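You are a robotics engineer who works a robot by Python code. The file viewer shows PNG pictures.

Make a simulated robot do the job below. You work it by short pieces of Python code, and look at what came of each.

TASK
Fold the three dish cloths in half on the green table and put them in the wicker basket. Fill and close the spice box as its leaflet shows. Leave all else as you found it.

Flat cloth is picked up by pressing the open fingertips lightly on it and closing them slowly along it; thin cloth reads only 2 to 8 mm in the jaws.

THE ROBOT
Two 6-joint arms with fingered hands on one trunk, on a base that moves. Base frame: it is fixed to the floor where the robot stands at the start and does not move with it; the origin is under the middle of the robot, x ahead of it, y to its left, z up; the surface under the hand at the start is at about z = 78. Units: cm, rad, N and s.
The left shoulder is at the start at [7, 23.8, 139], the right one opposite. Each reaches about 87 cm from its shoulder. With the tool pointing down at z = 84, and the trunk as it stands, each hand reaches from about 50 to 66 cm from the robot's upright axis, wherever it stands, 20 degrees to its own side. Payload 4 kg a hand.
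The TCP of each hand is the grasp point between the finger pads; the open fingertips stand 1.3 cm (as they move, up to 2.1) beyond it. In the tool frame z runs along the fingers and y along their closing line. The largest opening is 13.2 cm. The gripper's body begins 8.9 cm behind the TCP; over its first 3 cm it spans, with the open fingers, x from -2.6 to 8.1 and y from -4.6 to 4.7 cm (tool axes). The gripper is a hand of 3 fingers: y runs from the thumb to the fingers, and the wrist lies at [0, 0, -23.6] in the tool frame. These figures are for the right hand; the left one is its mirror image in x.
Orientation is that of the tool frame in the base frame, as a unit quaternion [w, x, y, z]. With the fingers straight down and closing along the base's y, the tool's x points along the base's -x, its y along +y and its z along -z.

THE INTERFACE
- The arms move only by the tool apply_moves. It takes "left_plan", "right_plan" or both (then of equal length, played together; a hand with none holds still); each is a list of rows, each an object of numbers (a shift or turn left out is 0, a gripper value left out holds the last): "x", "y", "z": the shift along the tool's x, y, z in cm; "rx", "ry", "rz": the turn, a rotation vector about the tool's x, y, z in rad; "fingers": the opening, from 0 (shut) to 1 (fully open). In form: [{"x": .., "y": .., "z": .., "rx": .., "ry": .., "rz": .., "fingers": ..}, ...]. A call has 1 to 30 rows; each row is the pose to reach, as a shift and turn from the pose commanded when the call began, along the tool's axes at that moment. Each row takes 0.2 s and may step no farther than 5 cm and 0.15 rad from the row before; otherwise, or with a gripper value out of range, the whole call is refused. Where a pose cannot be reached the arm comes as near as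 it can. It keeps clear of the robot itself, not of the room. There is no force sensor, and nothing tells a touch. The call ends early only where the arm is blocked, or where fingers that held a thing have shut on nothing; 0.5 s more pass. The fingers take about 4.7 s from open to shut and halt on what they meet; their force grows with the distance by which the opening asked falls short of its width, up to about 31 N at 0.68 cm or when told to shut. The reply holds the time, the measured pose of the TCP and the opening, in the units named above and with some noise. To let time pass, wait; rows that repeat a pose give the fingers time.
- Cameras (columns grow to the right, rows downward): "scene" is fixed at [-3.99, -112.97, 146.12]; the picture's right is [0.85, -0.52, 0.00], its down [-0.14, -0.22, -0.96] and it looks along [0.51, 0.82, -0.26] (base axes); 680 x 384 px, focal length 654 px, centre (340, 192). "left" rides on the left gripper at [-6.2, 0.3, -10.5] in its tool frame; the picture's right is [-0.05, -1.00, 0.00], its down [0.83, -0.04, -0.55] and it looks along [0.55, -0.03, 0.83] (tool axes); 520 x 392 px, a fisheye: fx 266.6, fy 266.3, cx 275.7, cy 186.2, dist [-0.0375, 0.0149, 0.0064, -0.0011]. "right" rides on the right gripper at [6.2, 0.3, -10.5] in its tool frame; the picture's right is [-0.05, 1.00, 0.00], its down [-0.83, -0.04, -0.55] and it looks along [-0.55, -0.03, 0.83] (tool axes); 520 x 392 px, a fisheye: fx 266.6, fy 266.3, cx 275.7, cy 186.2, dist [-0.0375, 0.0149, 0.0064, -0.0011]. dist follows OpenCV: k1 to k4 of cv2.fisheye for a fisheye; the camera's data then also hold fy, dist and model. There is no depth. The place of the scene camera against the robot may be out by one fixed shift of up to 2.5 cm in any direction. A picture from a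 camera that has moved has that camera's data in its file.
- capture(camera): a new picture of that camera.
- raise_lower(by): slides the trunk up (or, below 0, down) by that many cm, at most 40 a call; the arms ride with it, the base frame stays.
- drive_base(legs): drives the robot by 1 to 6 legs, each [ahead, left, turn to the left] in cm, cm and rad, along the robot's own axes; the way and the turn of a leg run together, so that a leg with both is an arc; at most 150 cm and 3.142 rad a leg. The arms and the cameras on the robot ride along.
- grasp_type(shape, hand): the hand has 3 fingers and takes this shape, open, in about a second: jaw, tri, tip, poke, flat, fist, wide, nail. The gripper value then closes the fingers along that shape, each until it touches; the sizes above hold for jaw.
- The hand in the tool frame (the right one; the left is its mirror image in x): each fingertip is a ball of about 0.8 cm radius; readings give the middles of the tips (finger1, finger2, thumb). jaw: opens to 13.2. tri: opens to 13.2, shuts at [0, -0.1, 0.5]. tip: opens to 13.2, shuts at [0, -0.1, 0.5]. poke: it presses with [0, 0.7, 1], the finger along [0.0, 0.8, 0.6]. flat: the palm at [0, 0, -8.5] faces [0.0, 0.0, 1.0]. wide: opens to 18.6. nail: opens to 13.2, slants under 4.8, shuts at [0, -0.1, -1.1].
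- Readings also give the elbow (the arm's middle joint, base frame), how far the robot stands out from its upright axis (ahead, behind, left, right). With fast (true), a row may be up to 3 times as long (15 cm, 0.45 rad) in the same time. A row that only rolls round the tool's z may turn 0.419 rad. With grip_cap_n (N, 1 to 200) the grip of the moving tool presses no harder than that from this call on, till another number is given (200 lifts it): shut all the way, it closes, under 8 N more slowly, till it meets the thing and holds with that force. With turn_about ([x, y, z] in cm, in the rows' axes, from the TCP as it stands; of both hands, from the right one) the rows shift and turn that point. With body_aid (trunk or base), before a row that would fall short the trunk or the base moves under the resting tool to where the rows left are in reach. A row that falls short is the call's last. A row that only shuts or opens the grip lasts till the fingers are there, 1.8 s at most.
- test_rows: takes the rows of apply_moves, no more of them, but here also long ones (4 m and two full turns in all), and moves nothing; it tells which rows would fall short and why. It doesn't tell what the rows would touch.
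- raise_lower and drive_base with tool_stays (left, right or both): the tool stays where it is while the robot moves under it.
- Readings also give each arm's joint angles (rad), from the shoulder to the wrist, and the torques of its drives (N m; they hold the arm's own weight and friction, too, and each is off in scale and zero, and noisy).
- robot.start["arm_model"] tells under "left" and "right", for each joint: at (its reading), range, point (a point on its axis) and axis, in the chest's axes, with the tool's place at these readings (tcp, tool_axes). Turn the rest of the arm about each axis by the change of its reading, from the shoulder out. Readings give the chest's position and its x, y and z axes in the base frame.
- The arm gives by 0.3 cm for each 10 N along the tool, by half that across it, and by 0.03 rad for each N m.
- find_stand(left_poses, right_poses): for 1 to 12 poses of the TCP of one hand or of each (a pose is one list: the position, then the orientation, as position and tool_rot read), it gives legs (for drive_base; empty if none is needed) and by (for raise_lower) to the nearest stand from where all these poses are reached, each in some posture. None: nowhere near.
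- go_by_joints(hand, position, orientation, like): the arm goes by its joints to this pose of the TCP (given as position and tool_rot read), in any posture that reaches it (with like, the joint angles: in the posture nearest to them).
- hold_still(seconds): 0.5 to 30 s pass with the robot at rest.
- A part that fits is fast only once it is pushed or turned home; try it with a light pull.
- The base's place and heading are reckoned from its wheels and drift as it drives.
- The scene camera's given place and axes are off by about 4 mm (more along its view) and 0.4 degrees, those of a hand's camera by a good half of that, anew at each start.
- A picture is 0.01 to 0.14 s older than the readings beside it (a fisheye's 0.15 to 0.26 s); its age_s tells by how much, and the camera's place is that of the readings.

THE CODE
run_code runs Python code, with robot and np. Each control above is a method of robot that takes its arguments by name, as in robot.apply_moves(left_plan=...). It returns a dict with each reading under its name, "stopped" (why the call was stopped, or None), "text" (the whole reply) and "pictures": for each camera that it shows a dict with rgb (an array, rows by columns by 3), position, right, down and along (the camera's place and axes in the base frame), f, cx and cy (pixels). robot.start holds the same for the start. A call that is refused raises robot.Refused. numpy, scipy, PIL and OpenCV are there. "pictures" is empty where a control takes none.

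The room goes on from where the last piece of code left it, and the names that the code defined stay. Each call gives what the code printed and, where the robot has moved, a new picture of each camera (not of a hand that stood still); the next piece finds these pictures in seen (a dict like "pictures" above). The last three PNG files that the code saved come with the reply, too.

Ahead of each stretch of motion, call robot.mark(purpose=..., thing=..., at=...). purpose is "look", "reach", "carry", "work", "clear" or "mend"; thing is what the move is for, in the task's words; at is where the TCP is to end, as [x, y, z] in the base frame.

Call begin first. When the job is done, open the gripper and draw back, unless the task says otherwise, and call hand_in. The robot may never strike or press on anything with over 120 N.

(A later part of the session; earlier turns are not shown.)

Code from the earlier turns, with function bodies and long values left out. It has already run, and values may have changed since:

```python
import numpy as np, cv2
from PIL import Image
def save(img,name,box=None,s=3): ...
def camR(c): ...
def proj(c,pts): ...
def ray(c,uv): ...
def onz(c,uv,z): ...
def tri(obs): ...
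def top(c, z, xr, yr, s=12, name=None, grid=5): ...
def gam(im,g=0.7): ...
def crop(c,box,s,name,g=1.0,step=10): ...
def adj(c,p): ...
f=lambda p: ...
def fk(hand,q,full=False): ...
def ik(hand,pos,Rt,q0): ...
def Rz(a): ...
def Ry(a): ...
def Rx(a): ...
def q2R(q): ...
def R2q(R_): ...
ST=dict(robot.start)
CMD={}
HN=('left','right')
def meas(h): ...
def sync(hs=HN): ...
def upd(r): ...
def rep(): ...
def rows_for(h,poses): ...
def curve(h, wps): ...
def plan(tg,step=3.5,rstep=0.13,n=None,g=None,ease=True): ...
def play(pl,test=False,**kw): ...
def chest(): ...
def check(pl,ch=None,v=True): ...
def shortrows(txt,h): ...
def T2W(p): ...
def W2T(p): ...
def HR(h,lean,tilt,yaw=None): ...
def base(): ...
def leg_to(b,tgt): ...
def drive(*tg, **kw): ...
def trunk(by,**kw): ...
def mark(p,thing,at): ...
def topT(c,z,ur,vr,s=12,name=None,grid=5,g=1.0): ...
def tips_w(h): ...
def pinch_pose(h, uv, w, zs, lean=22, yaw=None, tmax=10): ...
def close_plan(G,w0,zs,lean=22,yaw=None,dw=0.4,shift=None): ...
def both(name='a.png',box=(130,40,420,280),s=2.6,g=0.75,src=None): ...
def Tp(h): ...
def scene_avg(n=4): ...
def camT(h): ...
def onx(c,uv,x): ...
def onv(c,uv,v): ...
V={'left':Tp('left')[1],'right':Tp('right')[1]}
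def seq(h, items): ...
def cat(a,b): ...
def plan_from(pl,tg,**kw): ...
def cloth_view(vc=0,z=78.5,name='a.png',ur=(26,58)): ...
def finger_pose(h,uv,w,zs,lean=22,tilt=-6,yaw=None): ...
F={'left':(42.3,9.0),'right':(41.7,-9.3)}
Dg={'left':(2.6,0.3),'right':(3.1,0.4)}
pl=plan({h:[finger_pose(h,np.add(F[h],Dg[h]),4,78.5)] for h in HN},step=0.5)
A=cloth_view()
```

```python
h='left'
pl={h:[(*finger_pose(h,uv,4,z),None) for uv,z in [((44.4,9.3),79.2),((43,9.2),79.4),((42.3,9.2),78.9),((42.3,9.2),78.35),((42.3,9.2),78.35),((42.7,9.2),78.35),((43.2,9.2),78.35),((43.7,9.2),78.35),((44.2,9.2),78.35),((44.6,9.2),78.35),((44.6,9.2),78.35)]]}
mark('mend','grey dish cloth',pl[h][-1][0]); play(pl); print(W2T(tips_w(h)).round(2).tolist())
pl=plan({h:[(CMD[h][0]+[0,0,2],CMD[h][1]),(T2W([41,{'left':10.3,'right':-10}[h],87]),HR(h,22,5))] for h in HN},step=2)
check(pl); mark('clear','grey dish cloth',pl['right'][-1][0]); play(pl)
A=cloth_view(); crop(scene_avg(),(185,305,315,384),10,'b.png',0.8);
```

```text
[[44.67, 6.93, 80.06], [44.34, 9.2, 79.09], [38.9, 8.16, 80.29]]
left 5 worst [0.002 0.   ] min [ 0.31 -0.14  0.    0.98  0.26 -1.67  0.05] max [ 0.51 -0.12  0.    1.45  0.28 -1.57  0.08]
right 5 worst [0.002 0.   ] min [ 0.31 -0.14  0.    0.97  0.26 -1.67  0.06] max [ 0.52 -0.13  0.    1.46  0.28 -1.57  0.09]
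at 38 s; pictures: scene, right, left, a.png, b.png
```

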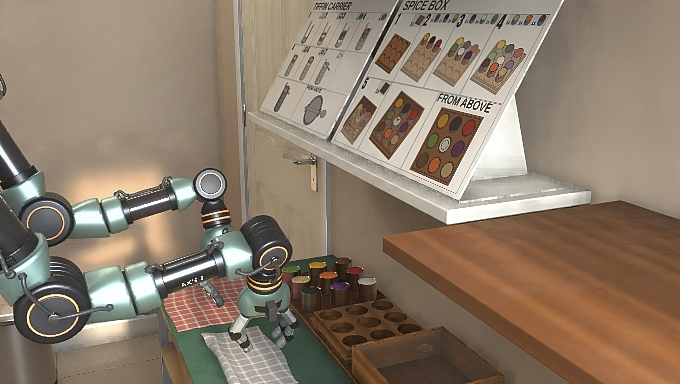

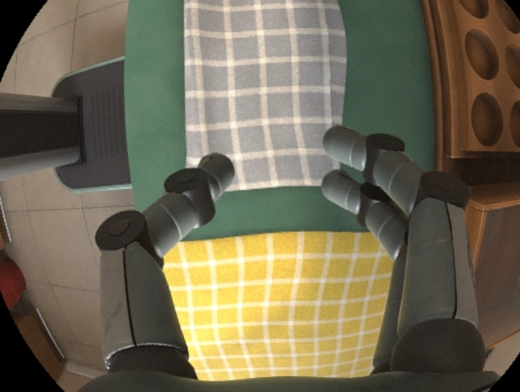

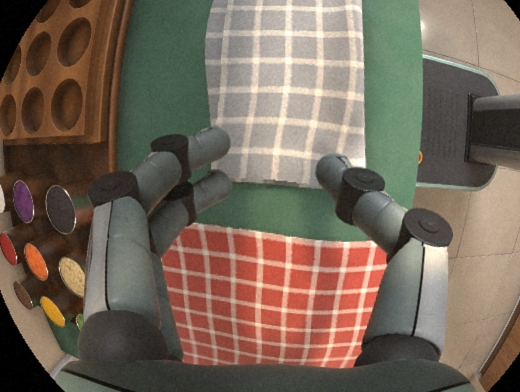

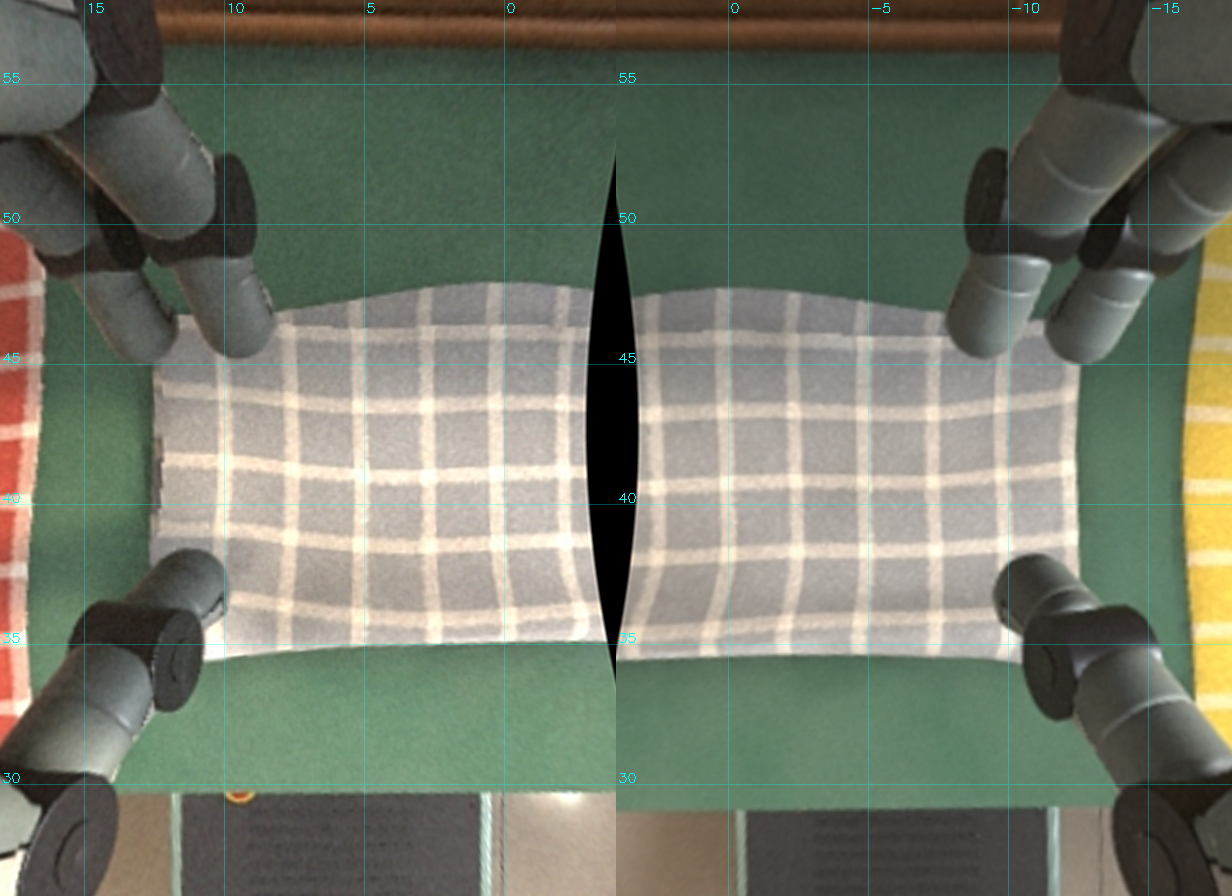

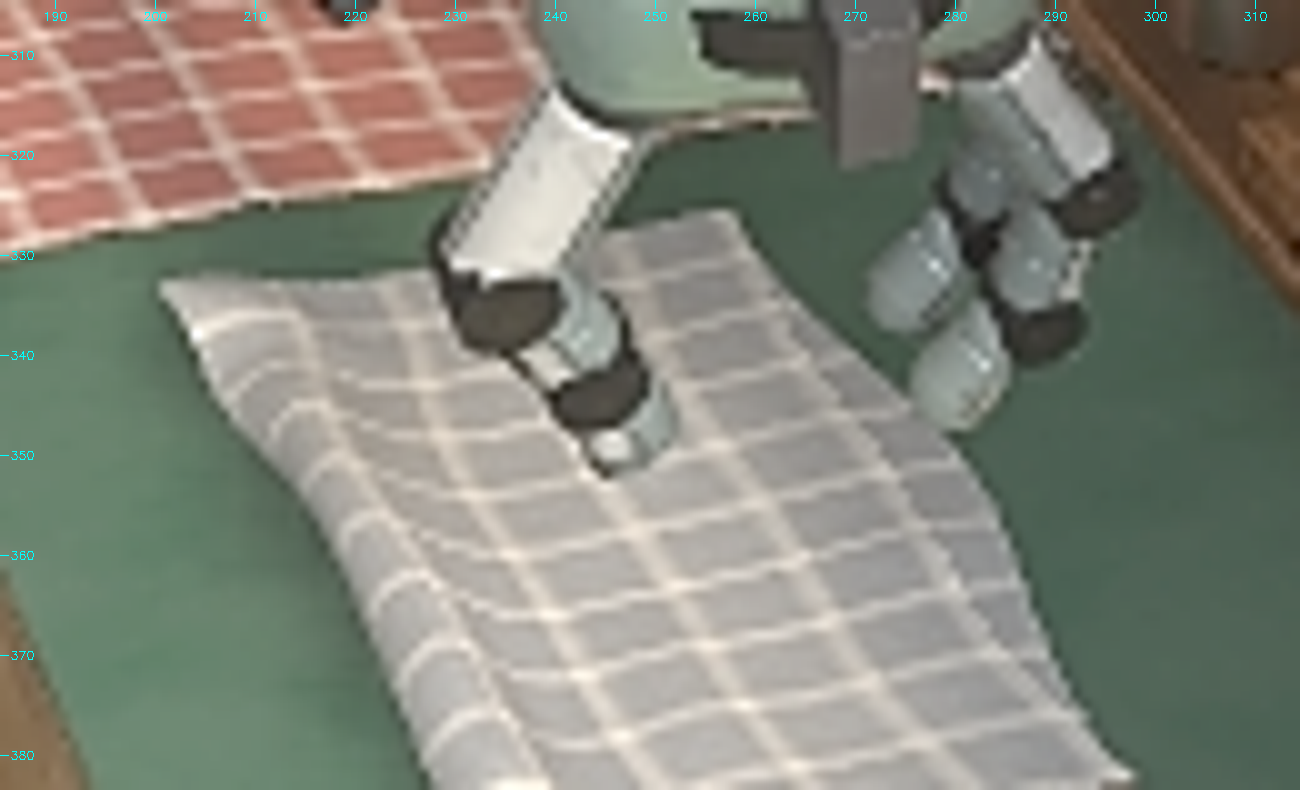

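```python
mark('reach','red dish cloth',T2W([41,19,87]))
drive((-12.3,29.0,0)); rep()
A=cloth_view(29,78.35,ur=(27,59))
```

```text
base T [-12.38  28.72] 0.24
left [45.52 33.85 87.01] z [ 0.036 -0.382 -0.923] y [ 0.989 -0.122  0.089] w 4.03 q [ 0.3  -0.12  0.    1.47  0.26 -1.67  0.06] err [0. 0. 0.]
right [43.03 13.71 86.91] z [ 0.123  0.363 -0.924] y [ 0.989 -0.126  0.082] w 3.86 q [ 0.31 -0.13  0.    1.46  0.26 -1.67  0.06] err [0. 0. 0.]
base [-8.58, 30.08, -0.125] chest [-8.15, 30.29, 134.93] t 40.8
at 41 s; pictures: scene, right, left, a.png
```

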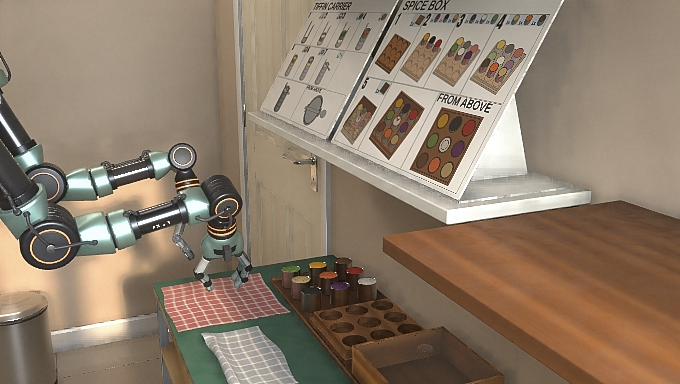

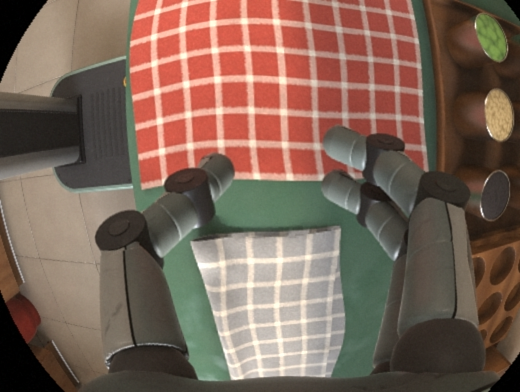

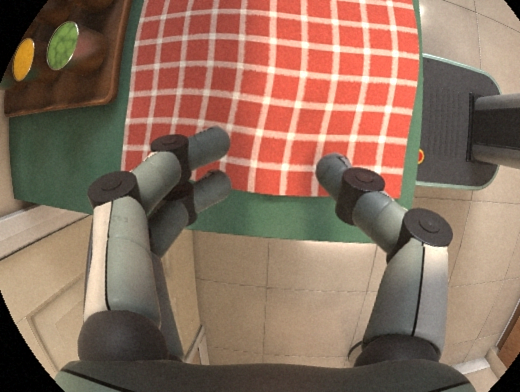

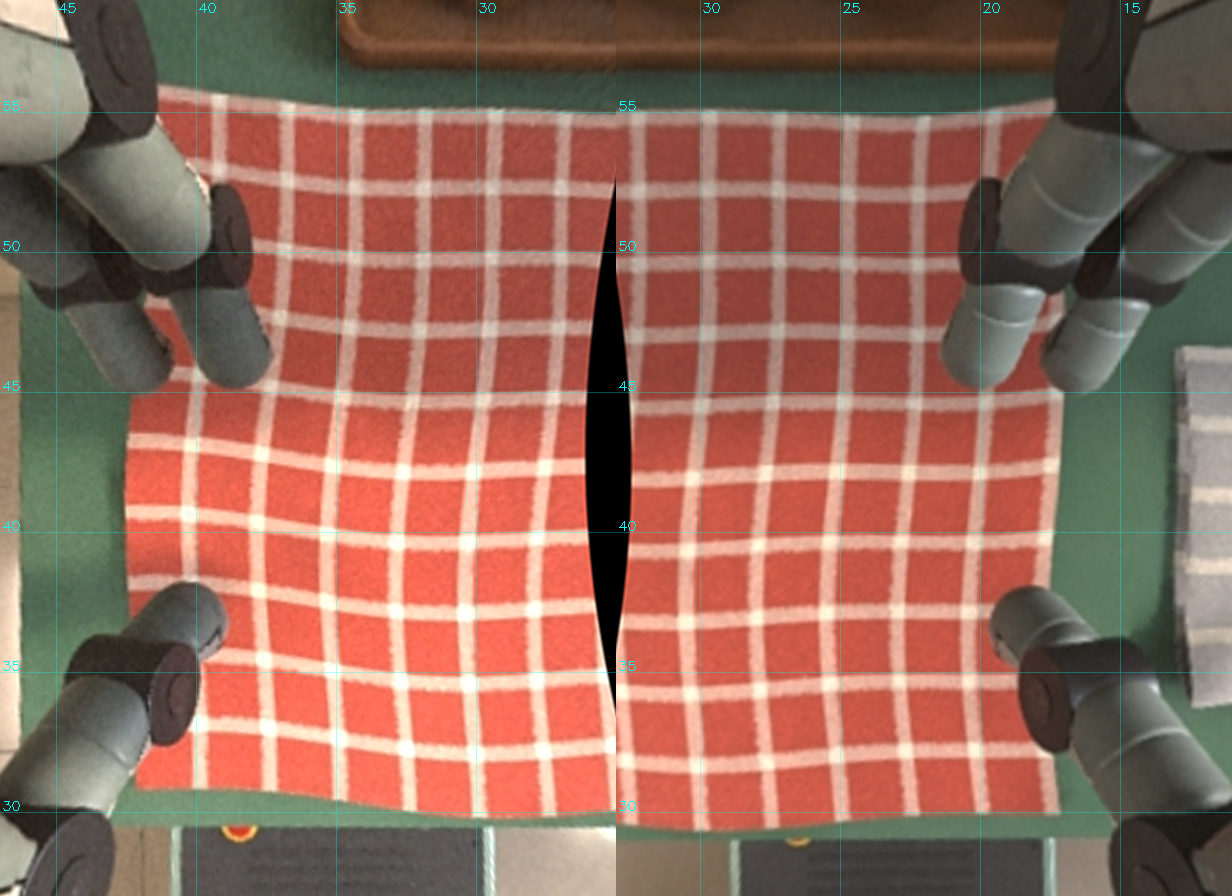

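```python
G={'left':(43.3,39.7),'right':(42.5,19.8)}
tg={h:[(pinch_pose(h,G[h],5.7,81)),pinch_pose(h,G[h],5.7,78.05)] for h in HN}
pl=plan(tg,step=1.6,g=5.7/13.2); pl={h:pl[h]+[pl[h][-1]] for h in HN}
check(pl)
mark('reach','red dish cloth',pl['right'][-1][0]); play(pl); rep()
for h in HN: print(W2T(tips_w(h)).round(2).tolist())
pl=close_plan(G,5.7,78.1)
mark('work','red dish cloth',pl['right'][-1][0]); play(pl); rep()
for h in HN: print(W2T(tips_w(h)).round(2).tolist(),ST[h+'_fingertips'])
A=cloth_view(29,78.35,ur=(27,59))
```

```text
left 8 worst [0. 0.] min [ 0.33 -0.11  0.    1.05  0.27 -1.64 -0.03] max [ 0.43 -0.08  0.    1.41  0.31 -1.41  0.05]
right 8 worst [0. 0.] min [ 0.33 -0.12  0.    1.11  0.27 -1.64 -0.  ] max [ 0.39 -0.11  0.    1.41  0.28 -1.41  0.05]
left [48.09 33.87 79.79] z [ 0.017 -0.377 -0.926] y [ 0.989 -0.133  0.072] w 5.68 q [ 0.42 -0.09  0.    1.07  0.3  -1.42 -0.02] err [-0.   -0.09  0.29]
right [44.73 13.91 79.81] z [ 0.115  0.366 -0.924] y [ 0.989 -0.125  0.074] w 5.68 q [ 0.39 -0.11  0.    1.12  0.28 -1.43 -0.  ] err [ 0.04 -0.08  0.31]
base [-8.58, 30.08, -0.125] chest [-8.33, 30.17, 134.95] t 42.9
[[46.91, 38.48, 80.07], [46.95, 40.7, 79.24], [39.63, 39.66, 79.2]]
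[[46.14, 20.92, 80.05], [46.23, 18.69, 79.18], [38.83, 19.7, 79.14]]
left [48.01 33.91 79.87] z [ 0.108 -0.393 -0.913] y [ 0.977 -0.129  0.171] w 0.3 q [ 0.33 -0.09  0.    1.2   0.3  -1.36 -0.06] err [-0.04 -0.06 -0.03]
right [44.62 13.94 79.87] z [ 0.207  0.348 -0.914] y [ 0.977 -0.124  0.174] w 0.0 q [ 0.3  -0.12  0.    1.24  0.27 -1.37 -0.04] err [-0.03 -0.05 -0.03]
base [-8.58, 30.09, -0.125] chest [-8.17, 30.18, 134.93] t 46.8
[[43.52, 38.55, 80.15], [44.14, 40.84, 79.21], [42.62, 39.8, 79.61]] [[-1.26, 0.32, 0.26], [1.26, 0.77, 0.36], [0.04, -0.66, 0.14]]
[[42.02, 20.73, 80.08], [42.25, 18.57, 79.09], [43.07, 19.63, 79.83]] [[1.18, -0.39, 0.17], [-1.2, -0.34, 0.31], [0.0, 0.6, 0.16]]
at 47 s; pictures: scene, right, left, a.png
```

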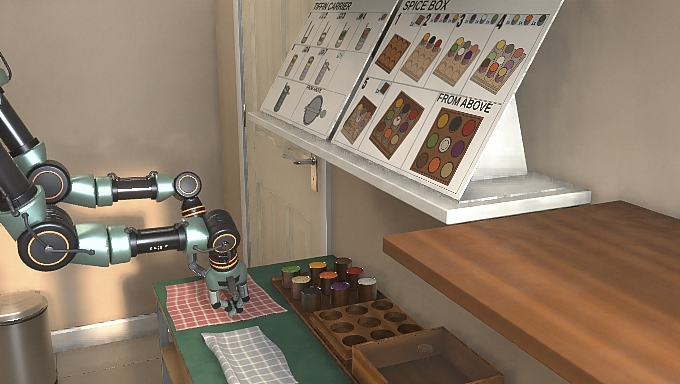

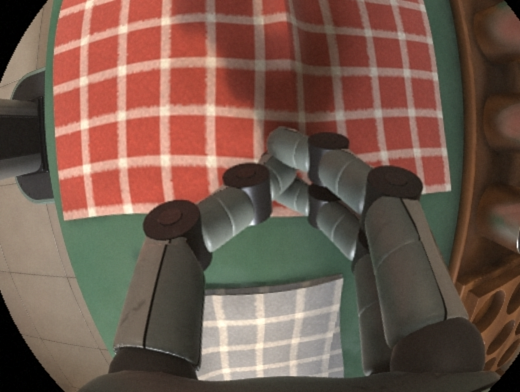

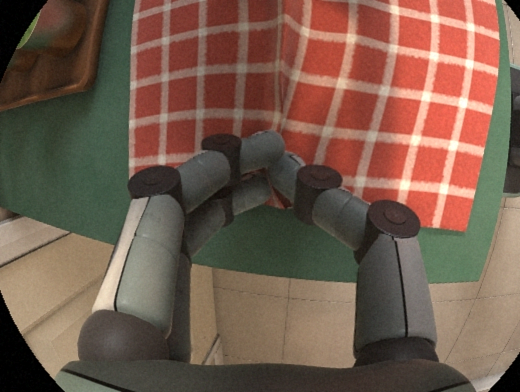

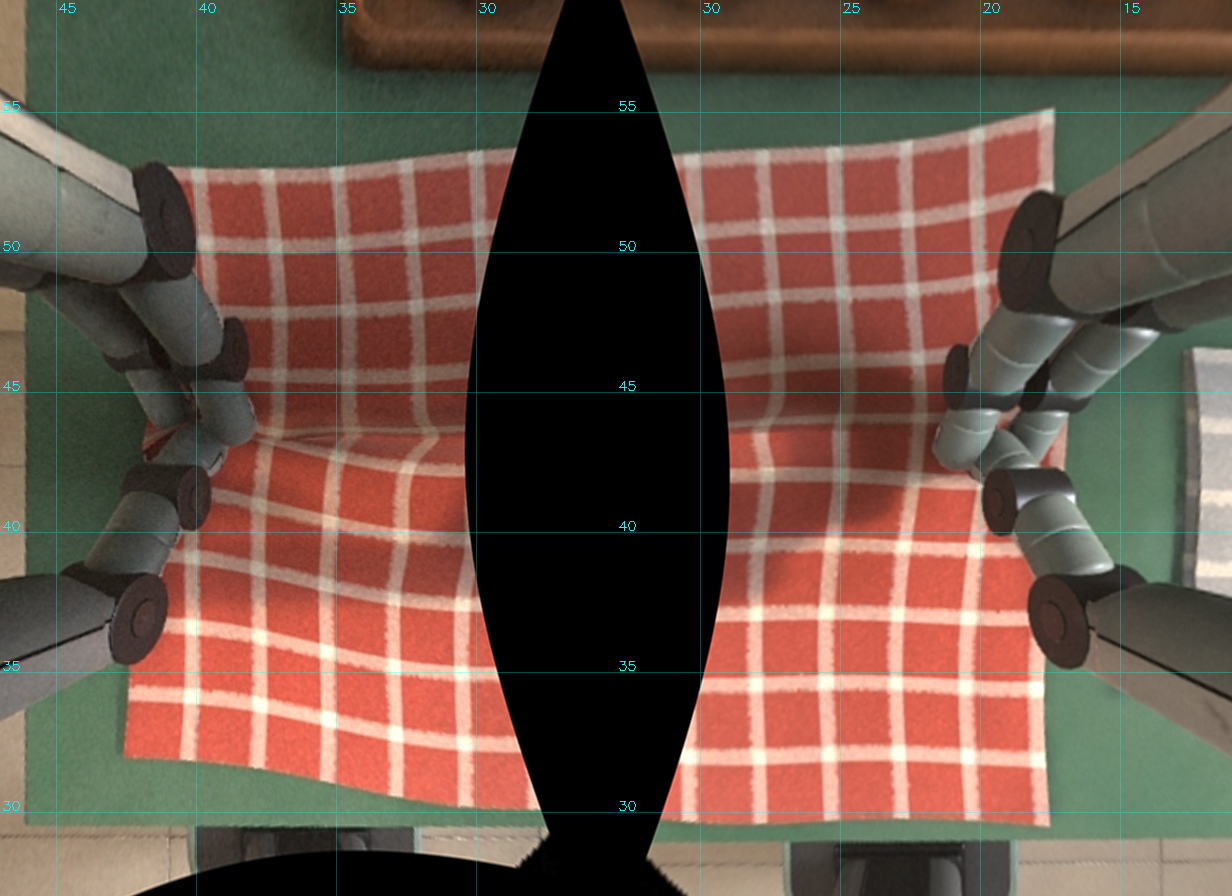

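```python
h='right'; G={h:(43.5,19.9)}
pl={h:seq(h,[((0,0,0.8),None,0),((0,0,1.3),None,1.5),((0.3,0,1.5),None,3)])}
pl[h]+=[(*pinch_pose(h,G[h],5.7,79.8),5.7/13.2)]*5+[(*pinch_pose(h,G[h],5.7,z),5.7/13.2) for z in (79.2,78.4,77.95,77.95)]
mark('mend','red dish cloth',pl[h][-1][0]); play(pl); rep(); print(W2T(tips_w(h)).round(2).tolist())
pl=close_plan(G,5.7,77.97); play(pl); rep()
for h in HN: print(W2T(tips_w(h)).round(2).tolist(),ST[h+'_fingertips'])
A=cloth_view(29,78.35,ur=(27,59))
```

```text
left [47.98 33.91 79.97] z [ 0.109 -0.392 -0.913] y [ 0.977 -0.129  0.172] w 0.02 q [ 0.34 -0.09  0.    1.2   0.3  -1.36 -0.06] err [-0.07 -0.06  0.07]
right [45.73 13.9  79.76] z [ 0.114  0.367 -0.923] y [ 0.989 -0.126  0.072] w 5.8 q [ 0.43 -0.11  0.    1.06  0.29 -1.41 -0.01] err [ 0.03 -0.06  0.36]
base [-8.58, 30.09, -0.125] chest [-8.27, 30.21, 134.94] t 49.6
[[47.24, 21.02, 80.01], [47.29, 18.66, 79.07], [39.88, 19.86, 79.08]]
left [48.02 33.9  79.96] z [ 0.108 -0.393 -0.913] y [ 0.977 -0.129  0.171] w 0.0 q [ 0.34 -0.09  0.    1.2   0.3  -1.37 -0.06] err [-0.03 -0.07  0.06]
right [45.65 13.9  79.77] z [ 0.206  0.349 -0.914] y [ 0.977 -0.124  0.173] w 0.18 q [ 0.34 -0.12  0.    1.19  0.27 -1.35 -0.04] err [-0.   -0.06  0.  ]
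base [-8.58, 30.09, -0.125] chest [-8.18, 30.18, 134.94] t 53.3
[[43.19, 38.64, 80.2], [44.16, 40.71, 79.15], [42.76, 39.66, 79.58]] [[-1.17, -0.02, 0.21], [1.2, 0.75, 0.54], [-0.03, -0.55, 0.32]]
[[43.65, 20.87, 80.02], [44.39, 18.71, 79.09], [43.07, 19.74, 79.64]] [[1.2, 0.21, 0.25], [-1.2, 0.78, 0.41], [0.05, -0.43, 0.08]]
at 53 s; pictures: scene, right, a.png
```

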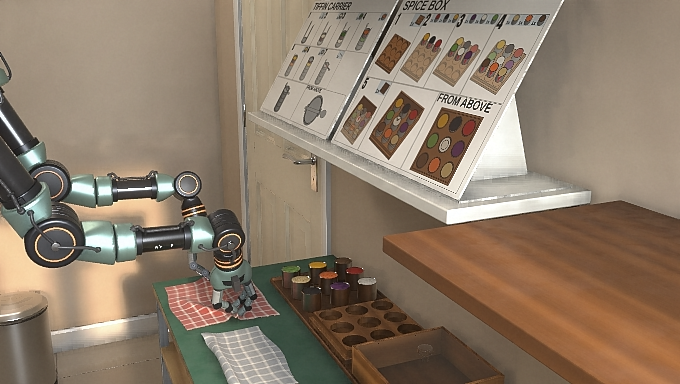

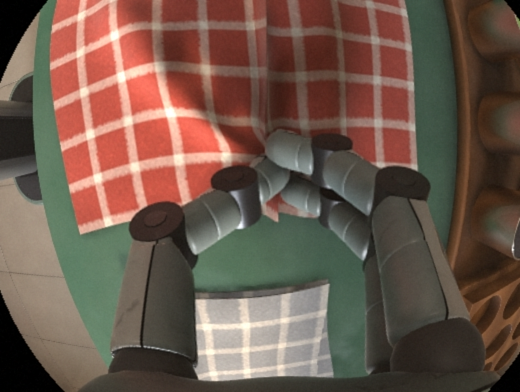

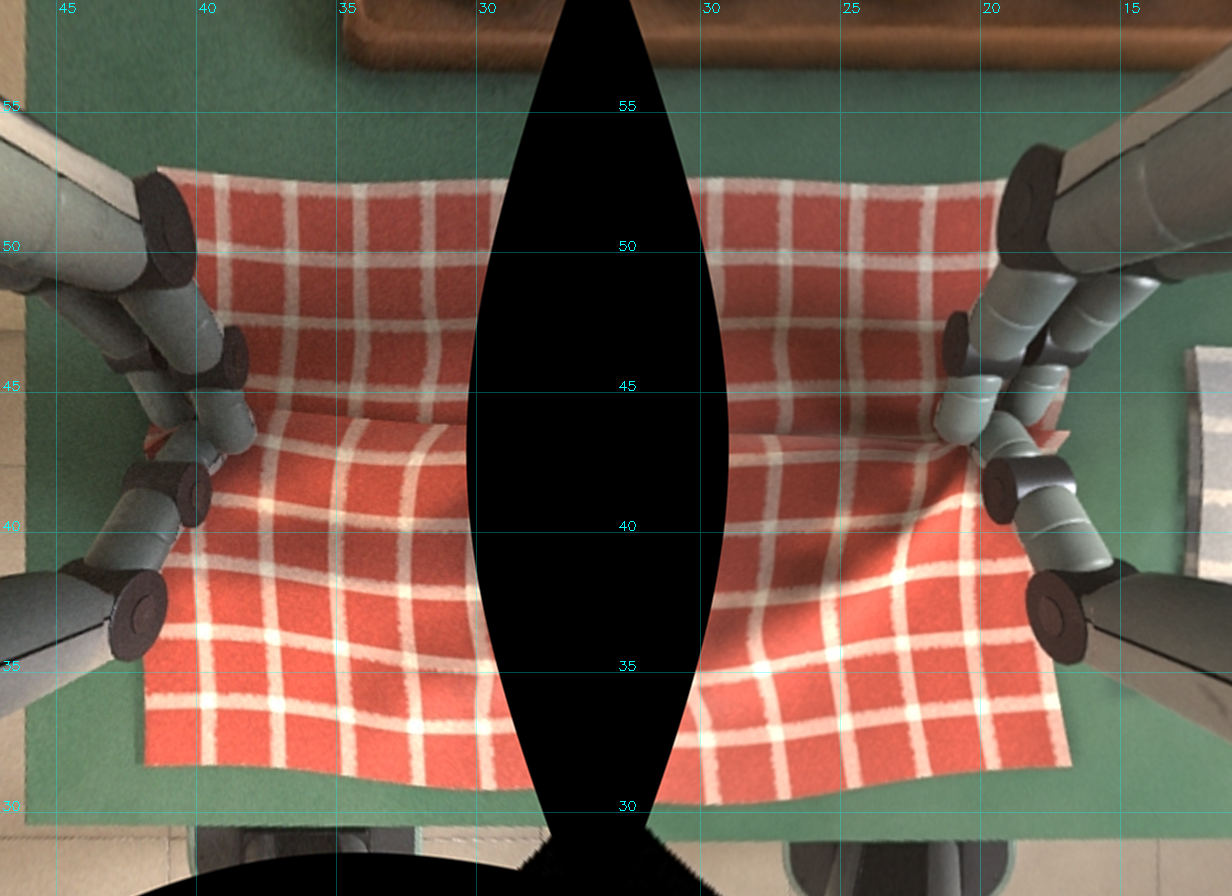

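```python
V={'left':Tp('left')[1]-0.9,'right':Tp('right')[1]-0.9}; dU={'left':0.0,'right':0.0}
way=[(46.5,89,11),(51.5,94.5,12),(48.5,92,14),(41.5,85.5,22),(34.2,80.5,28)]
tg={h:[(T2W(Tp(h)+[0.4,0,3]),CMD[h][1])]+[(T2W([u+dU[h],V[h],z]),HR(h,22,t)) for u,z,t in way] for h in HN}
pl=plan(tg,step=2.1,g=0); check(pl); print(V)
def ok(pl):
    good=True
    for h in pl:
        p=pl[h]; k=int(np.ceil(len(p)/30)); sub=p[::-1][::k][::-1]
        r=robot.test_rows(**{h+'_plan':rows_for(h,[(a,b,None) for a,b,_ in sub])})
        if 'every row' not in r['text']: good=False; print(k,r['text'][:400])
    return good
if ok(pl):
    mark('work','red dish cloth',pl['right'][-1][0]); play(pl); rep()
    A=cloth_view(29,78.4,ur=(27,59))
```

```text
left 30 worst [0.003 0.   ] min [-0.16 -0.17  0.    1.2   0.25 -1.6  -0.23] max [ 0.62 -0.09  0.    1.72  0.3  -1.12  0.05]
right 30 worst [0.004 0.   ] min [-0.17 -0.16  0.    1.2   0.25 -1.6  -0.22] max [ 0.61 -0.1   0.    1.73  0.29 -1.12  0.06]
{'left': np.float64(38.97231903297133), 'right': np.float64(18.827680967028684)}
left [38.88 34.15 80.51] z [ 0.382 -0.423 -0.822] y [ 0.876 -0.117  0.468] w 0.0 q [-0.17 -0.17  0.    1.73  0.27 -1.12 -0.24] err [-0.05 -0.09  0.01]
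right [36.34 14.17 80.47] z [ 0.477  0.319 -0.819] y [ 0.877 -0.113  0.467] w 0.0 q [-0.17 -0.15  0.    1.73  0.29 -1.12 -0.22] err [-0.   -0.1  -0.03]
base [-8.58, 30.09, -0.125] chest [-8.31, 30.18, 134.93] t 59.9
at 60 s; pictures: scene, right, left, a.png
```

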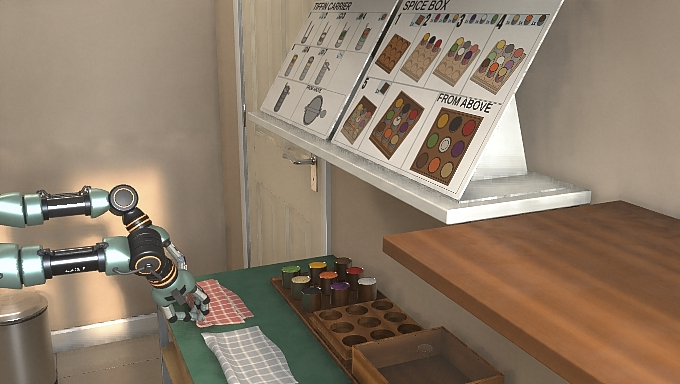

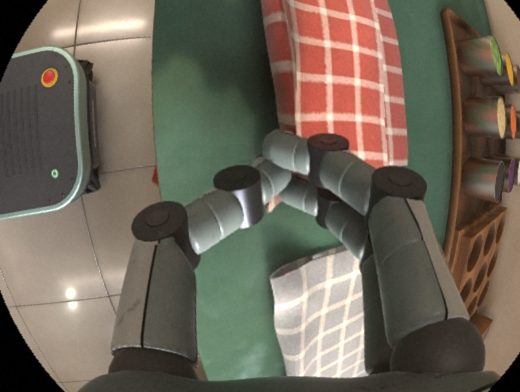

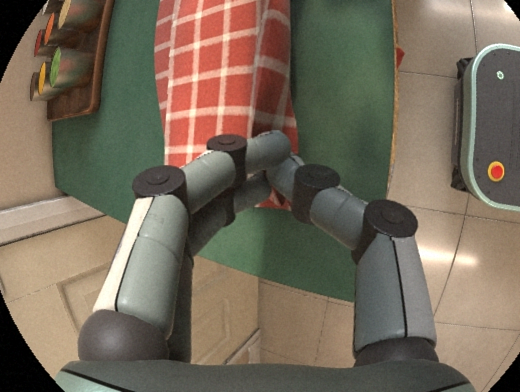

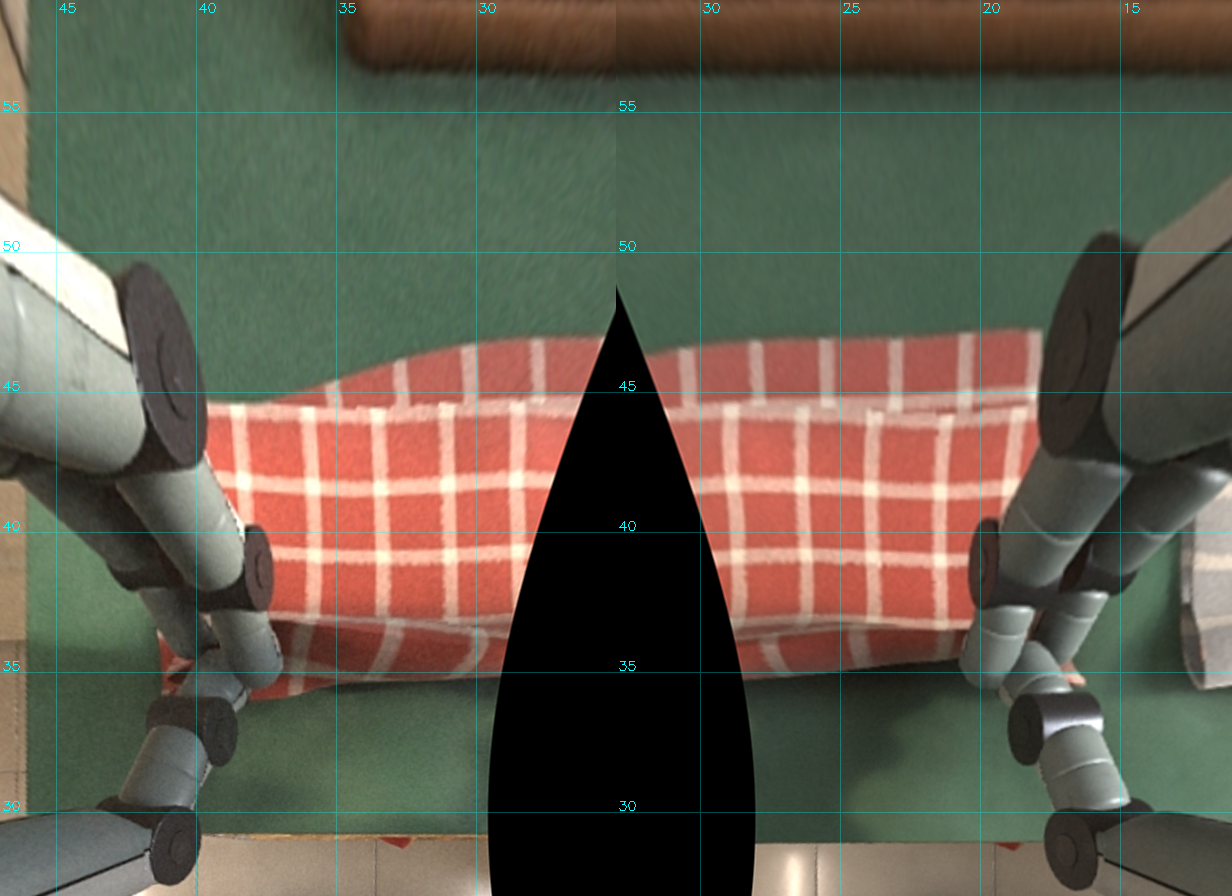

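```python
crop(scene_avg(),(160,255,280,345),10,'a.png',0.8)
crop(A['left'],(130,0,400,260),4,'b.png',0.8,20);
```

```text
at 60 s; pictures: a.png, b.png
```

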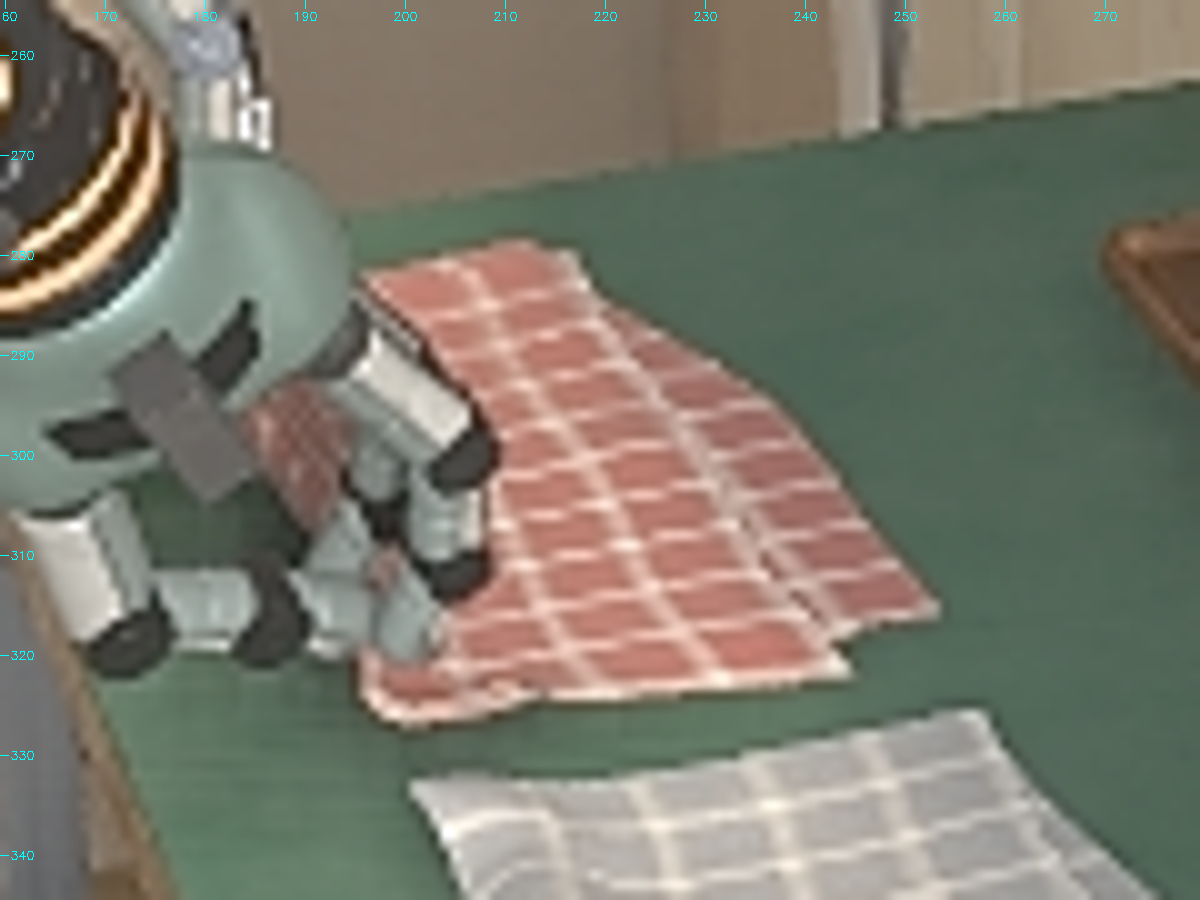

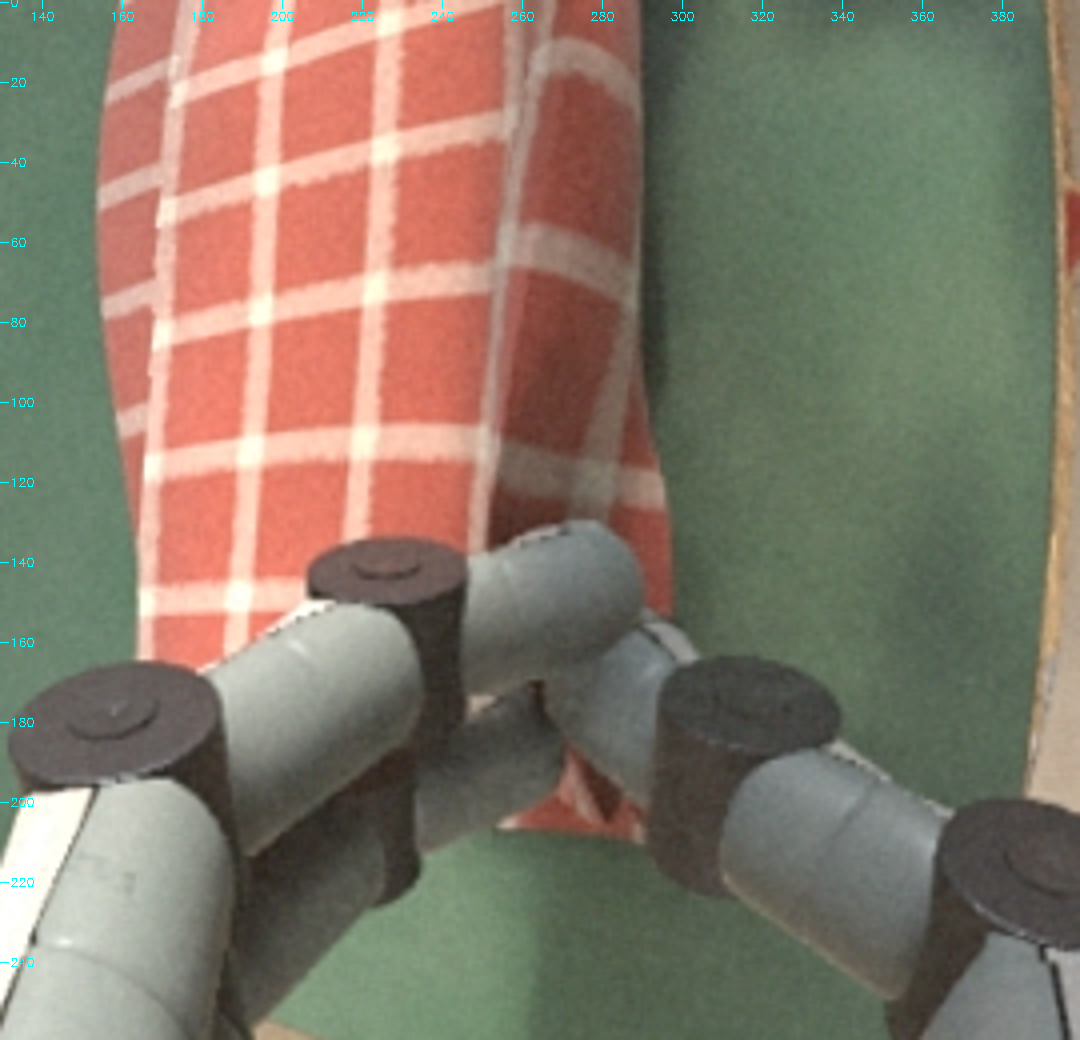

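```python
tg={h:[(T2W([33.2,V[h],82.2]),HR(h,22,27)),(T2W([31.5,V[h],81.3]),HR(h,22,26))] for h in HN}
pl=plan(tg,step=0.7,g=0); check(pl)
if ok(pl):
    mark('mend','red dish cloth',pl['right'][-1][0]); play(pl); rep()
    A=cloth_view(29,78.4,ur=(27,59)); crop(scene_avg(),(150,255,270,345),10,'b.png',0.8)
```

```text
left 7 worst [0.004 0.   ] min [-0.23 -0.18  0.    1.74  0.26 -1.2  -0.23] max [-0.17 -0.17  0.    1.82  0.28 -1.14 -0.22]
right 7 worst [0.003 0.   ] min [-0.23 -0.18  0.    1.75  0.26 -1.19 -0.22] max [-0.17 -0.16  0.    1.82  0.28 -1.14 -0.2 ]
1 left hand would fall short: row 2, 3, 4, 5, 6, 7 (row 2: the arm would meet the robot's body; short by 0.6 cm and 0.0 rad; the last pose is in reach with the trunk moved by 5.0 cm; with body_aid the robot looks for a place from which the rows are in reach)
left fingertips at the last pose, as now bent (base frame): [[36.0, 33.3, 81.5], [37.4, 35.3, 80.8], [35.8, 34.4, 80.8]]
at 60 s; pictures: scene
```

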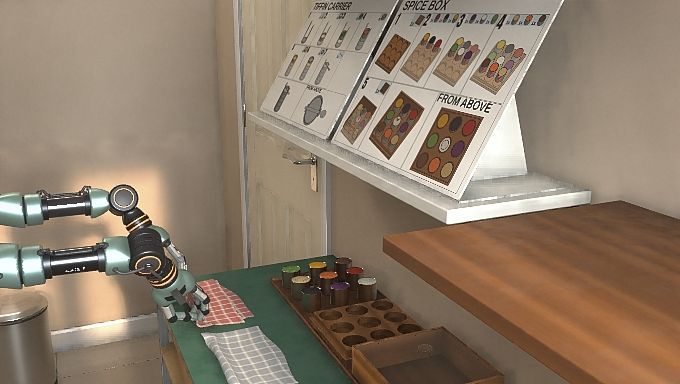

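```python
tg={h:[(T2W([33.2,V[h]+0.1,82.0]),HR(h,23.5,23)),(T2W([31.5,V[h]+0.2,81.2]),HR(h,24,20))] for h in HN}
pl=plan(tg,step=0.7,g=0); check(pl)
if ok(pl):
    mark('mend','red dish cloth',pl['right'][-1][0]); play(pl); rep()
    A=cloth_view(29,78.4,ur=(27,59)); crop(scene_avg(),(150,255,270,345),10,'b.png',0.8)
```

```text
left 7 worst [0.004 0.   ] min [-0.16 -0.16  0.    1.73  0.28 -1.3  -0.22] max [-0.14 -0.14  0.    1.77  0.31 -1.15 -0.16]
right 7 worst [0.004 0.   ] min [-0.16 -0.16  0.    1.74  0.28 -1.3  -0.21] max [-0.15 -0.15  0.    1.78  0.3  -1.15 -0.15]
left [36.26 34.72 81.25] z [ 0.262 -0.441 -0.859] y [ 0.93  -0.122  0.346] w 0.0 q [-0.17 -0.15  0.    1.78  0.3  -1.3  -0.16] err [-0.02 -0.07  0.05]
right [33.64 14.72 81.15] z [ 0.365  0.365 -0.856] y [ 0.931 -0.121  0.346] w 0.0 q [-0.18 -0.14  0.    1.78  0.31 -1.3  -0.16] err [-0.05 -0.09 -0.05]
base [-8.58, 30.09, -0.125] chest [-8.32, 30.19, 134.93] t 61.8
at 62 s; pictures: scene, right, left, a.png, b.png
```

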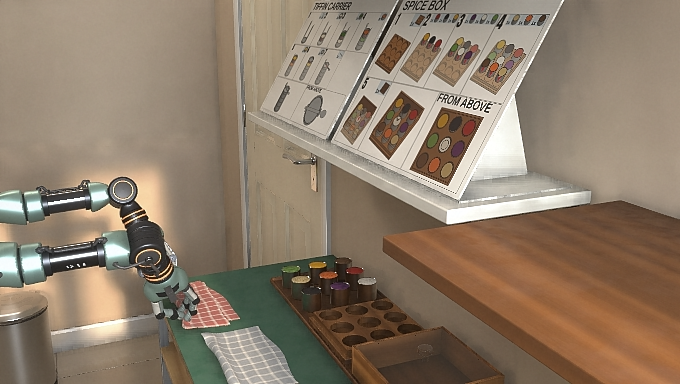

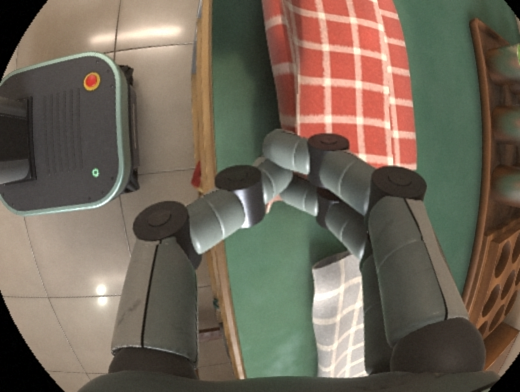

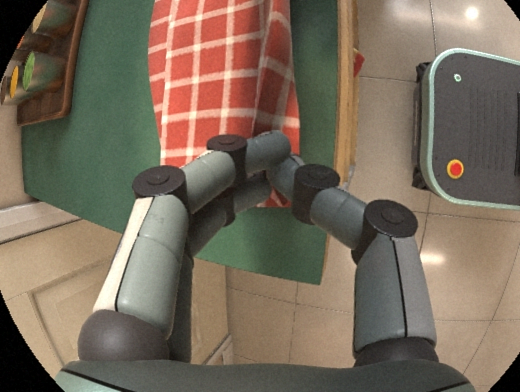

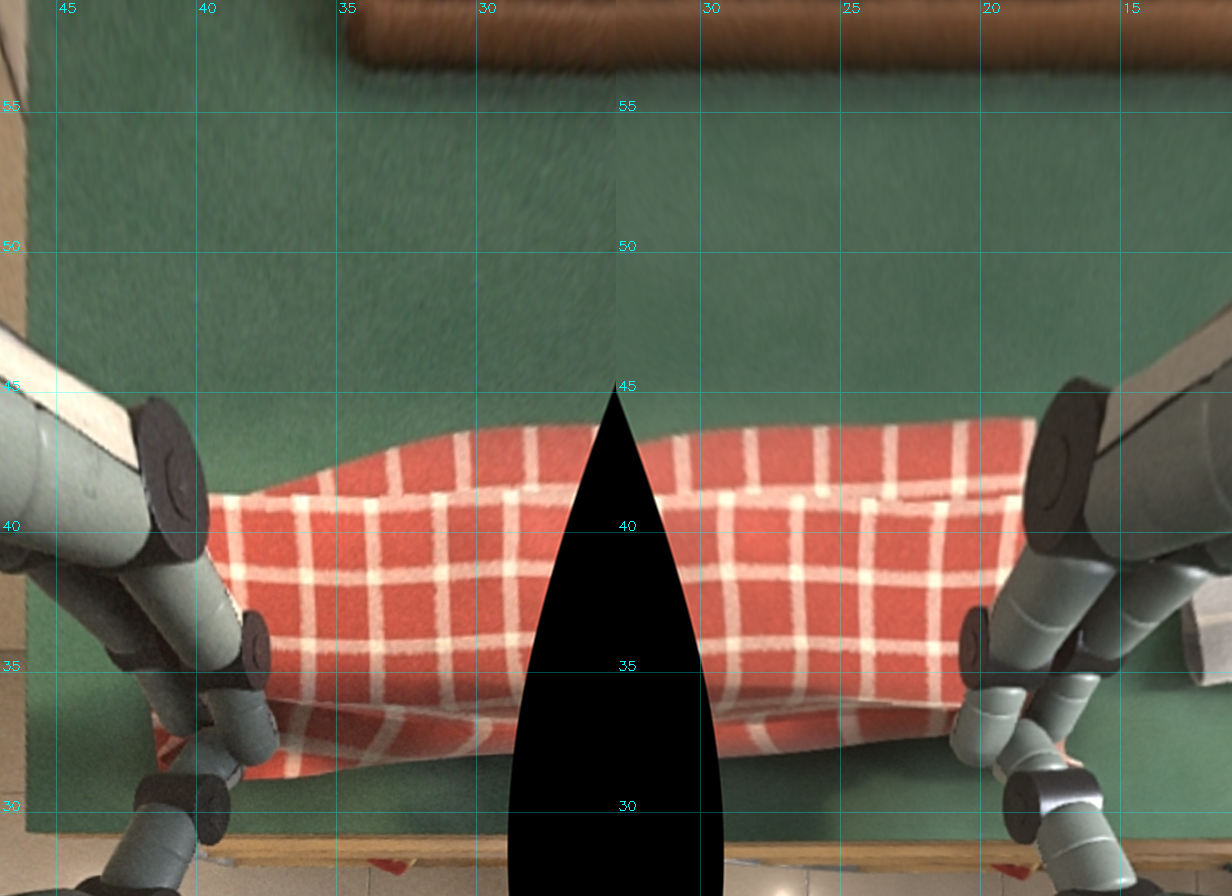

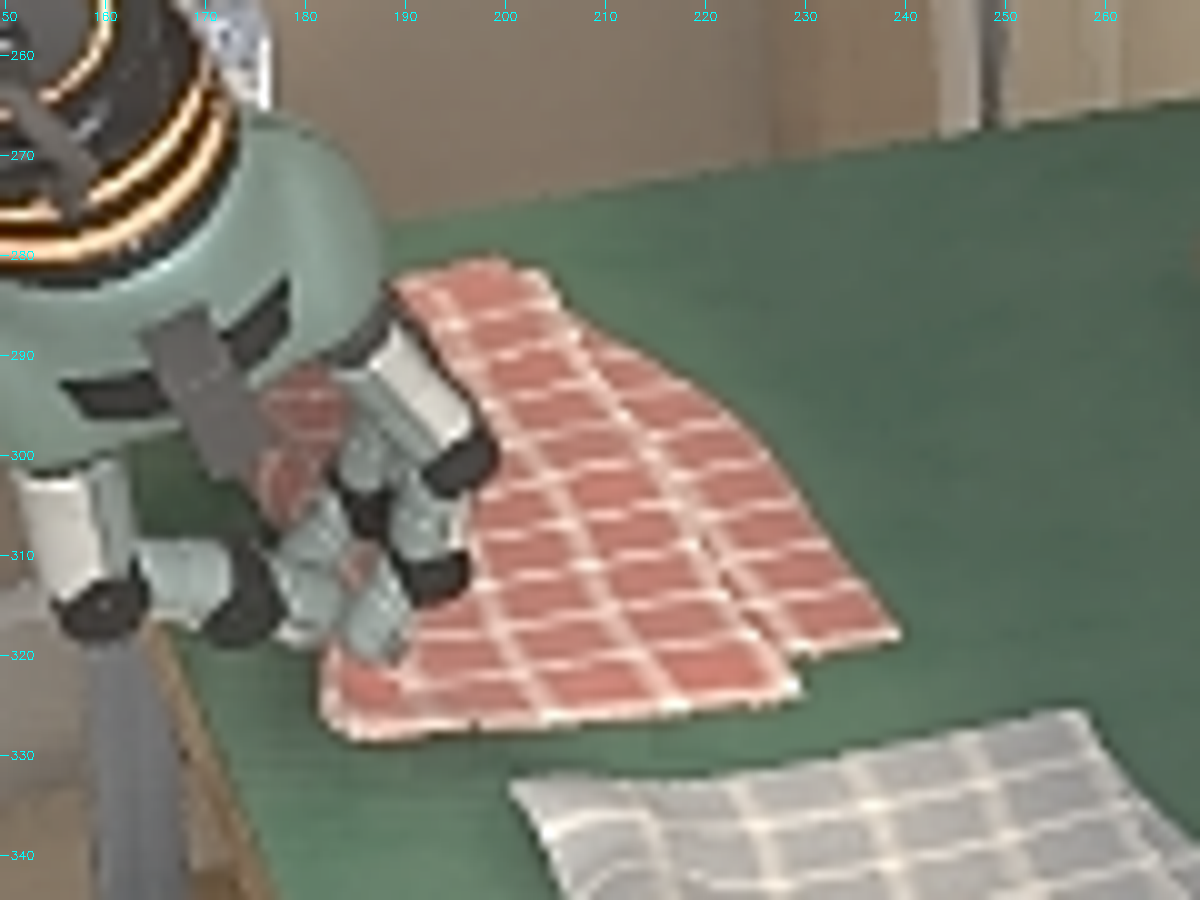

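```python
pl={h:seq(h,[((0,0,-0.4),None,1.5),((0,0,-0.4),None,2.5),((0,0,-0.2),None,3.5),((0,0,0.3),None,4),((0.2,0,1.3),None,4)]) for h in HN}
pl=plan_from(pl,{h:[(T2W([33.5,V[h],85]),HR(h,24,13)),(T2W([37.5,V[h],85.5]),HR(h,23,0))] for h in HN},step=2,g=4/13.2)
check(pl)
if ok(pl):
    mark('clear','red dish cloth',pl['right'][-1][0]); play(pl); rep()
    A=cloth_view(29,78.45,ur=(24,56)); crop(scene_avg(),(150,255,270,345),10,'b.png',0.8)
```

```text
left 10 worst [0.004 0.   ] min [-0.16 -0.15  0.    1.46  0.27 -1.72 -0.16] max [ 0.27 -0.12  0.    1.81  0.31 -1.29  0.07]
right 10 worst [0.005 0.   ] min [-0.16 -0.15  0.    1.47  0.28 -1.72 -0.16] max [ 0.26 -0.11  0.    1.81  0.3  -1.29  0.08]
left [42.22 33.72 85.56] z [-0.05  -0.383 -0.922] y [ 0.992 -0.128 -0.   ] w 3.93 q [ 0.26 -0.13  0.    1.48  0.28 -1.72  0.07] err [ 0.01 -0.1   0.06]
right [39.62 13.81 85.44] z [ 0.053  0.386 -0.921] y [ 0.992 -0.129  0.003] w 4.05 q [ 0.26 -0.11  0.    1.49  0.29 -1.72  0.08] err [ 0.01 -0.03 -0.06]
base [-8.58, 30.09, -0.125] chest [-8.21, 30.17, 134.93] t 65.4
at 65 s; pictures: scene, right, left, a.png, b.png
```

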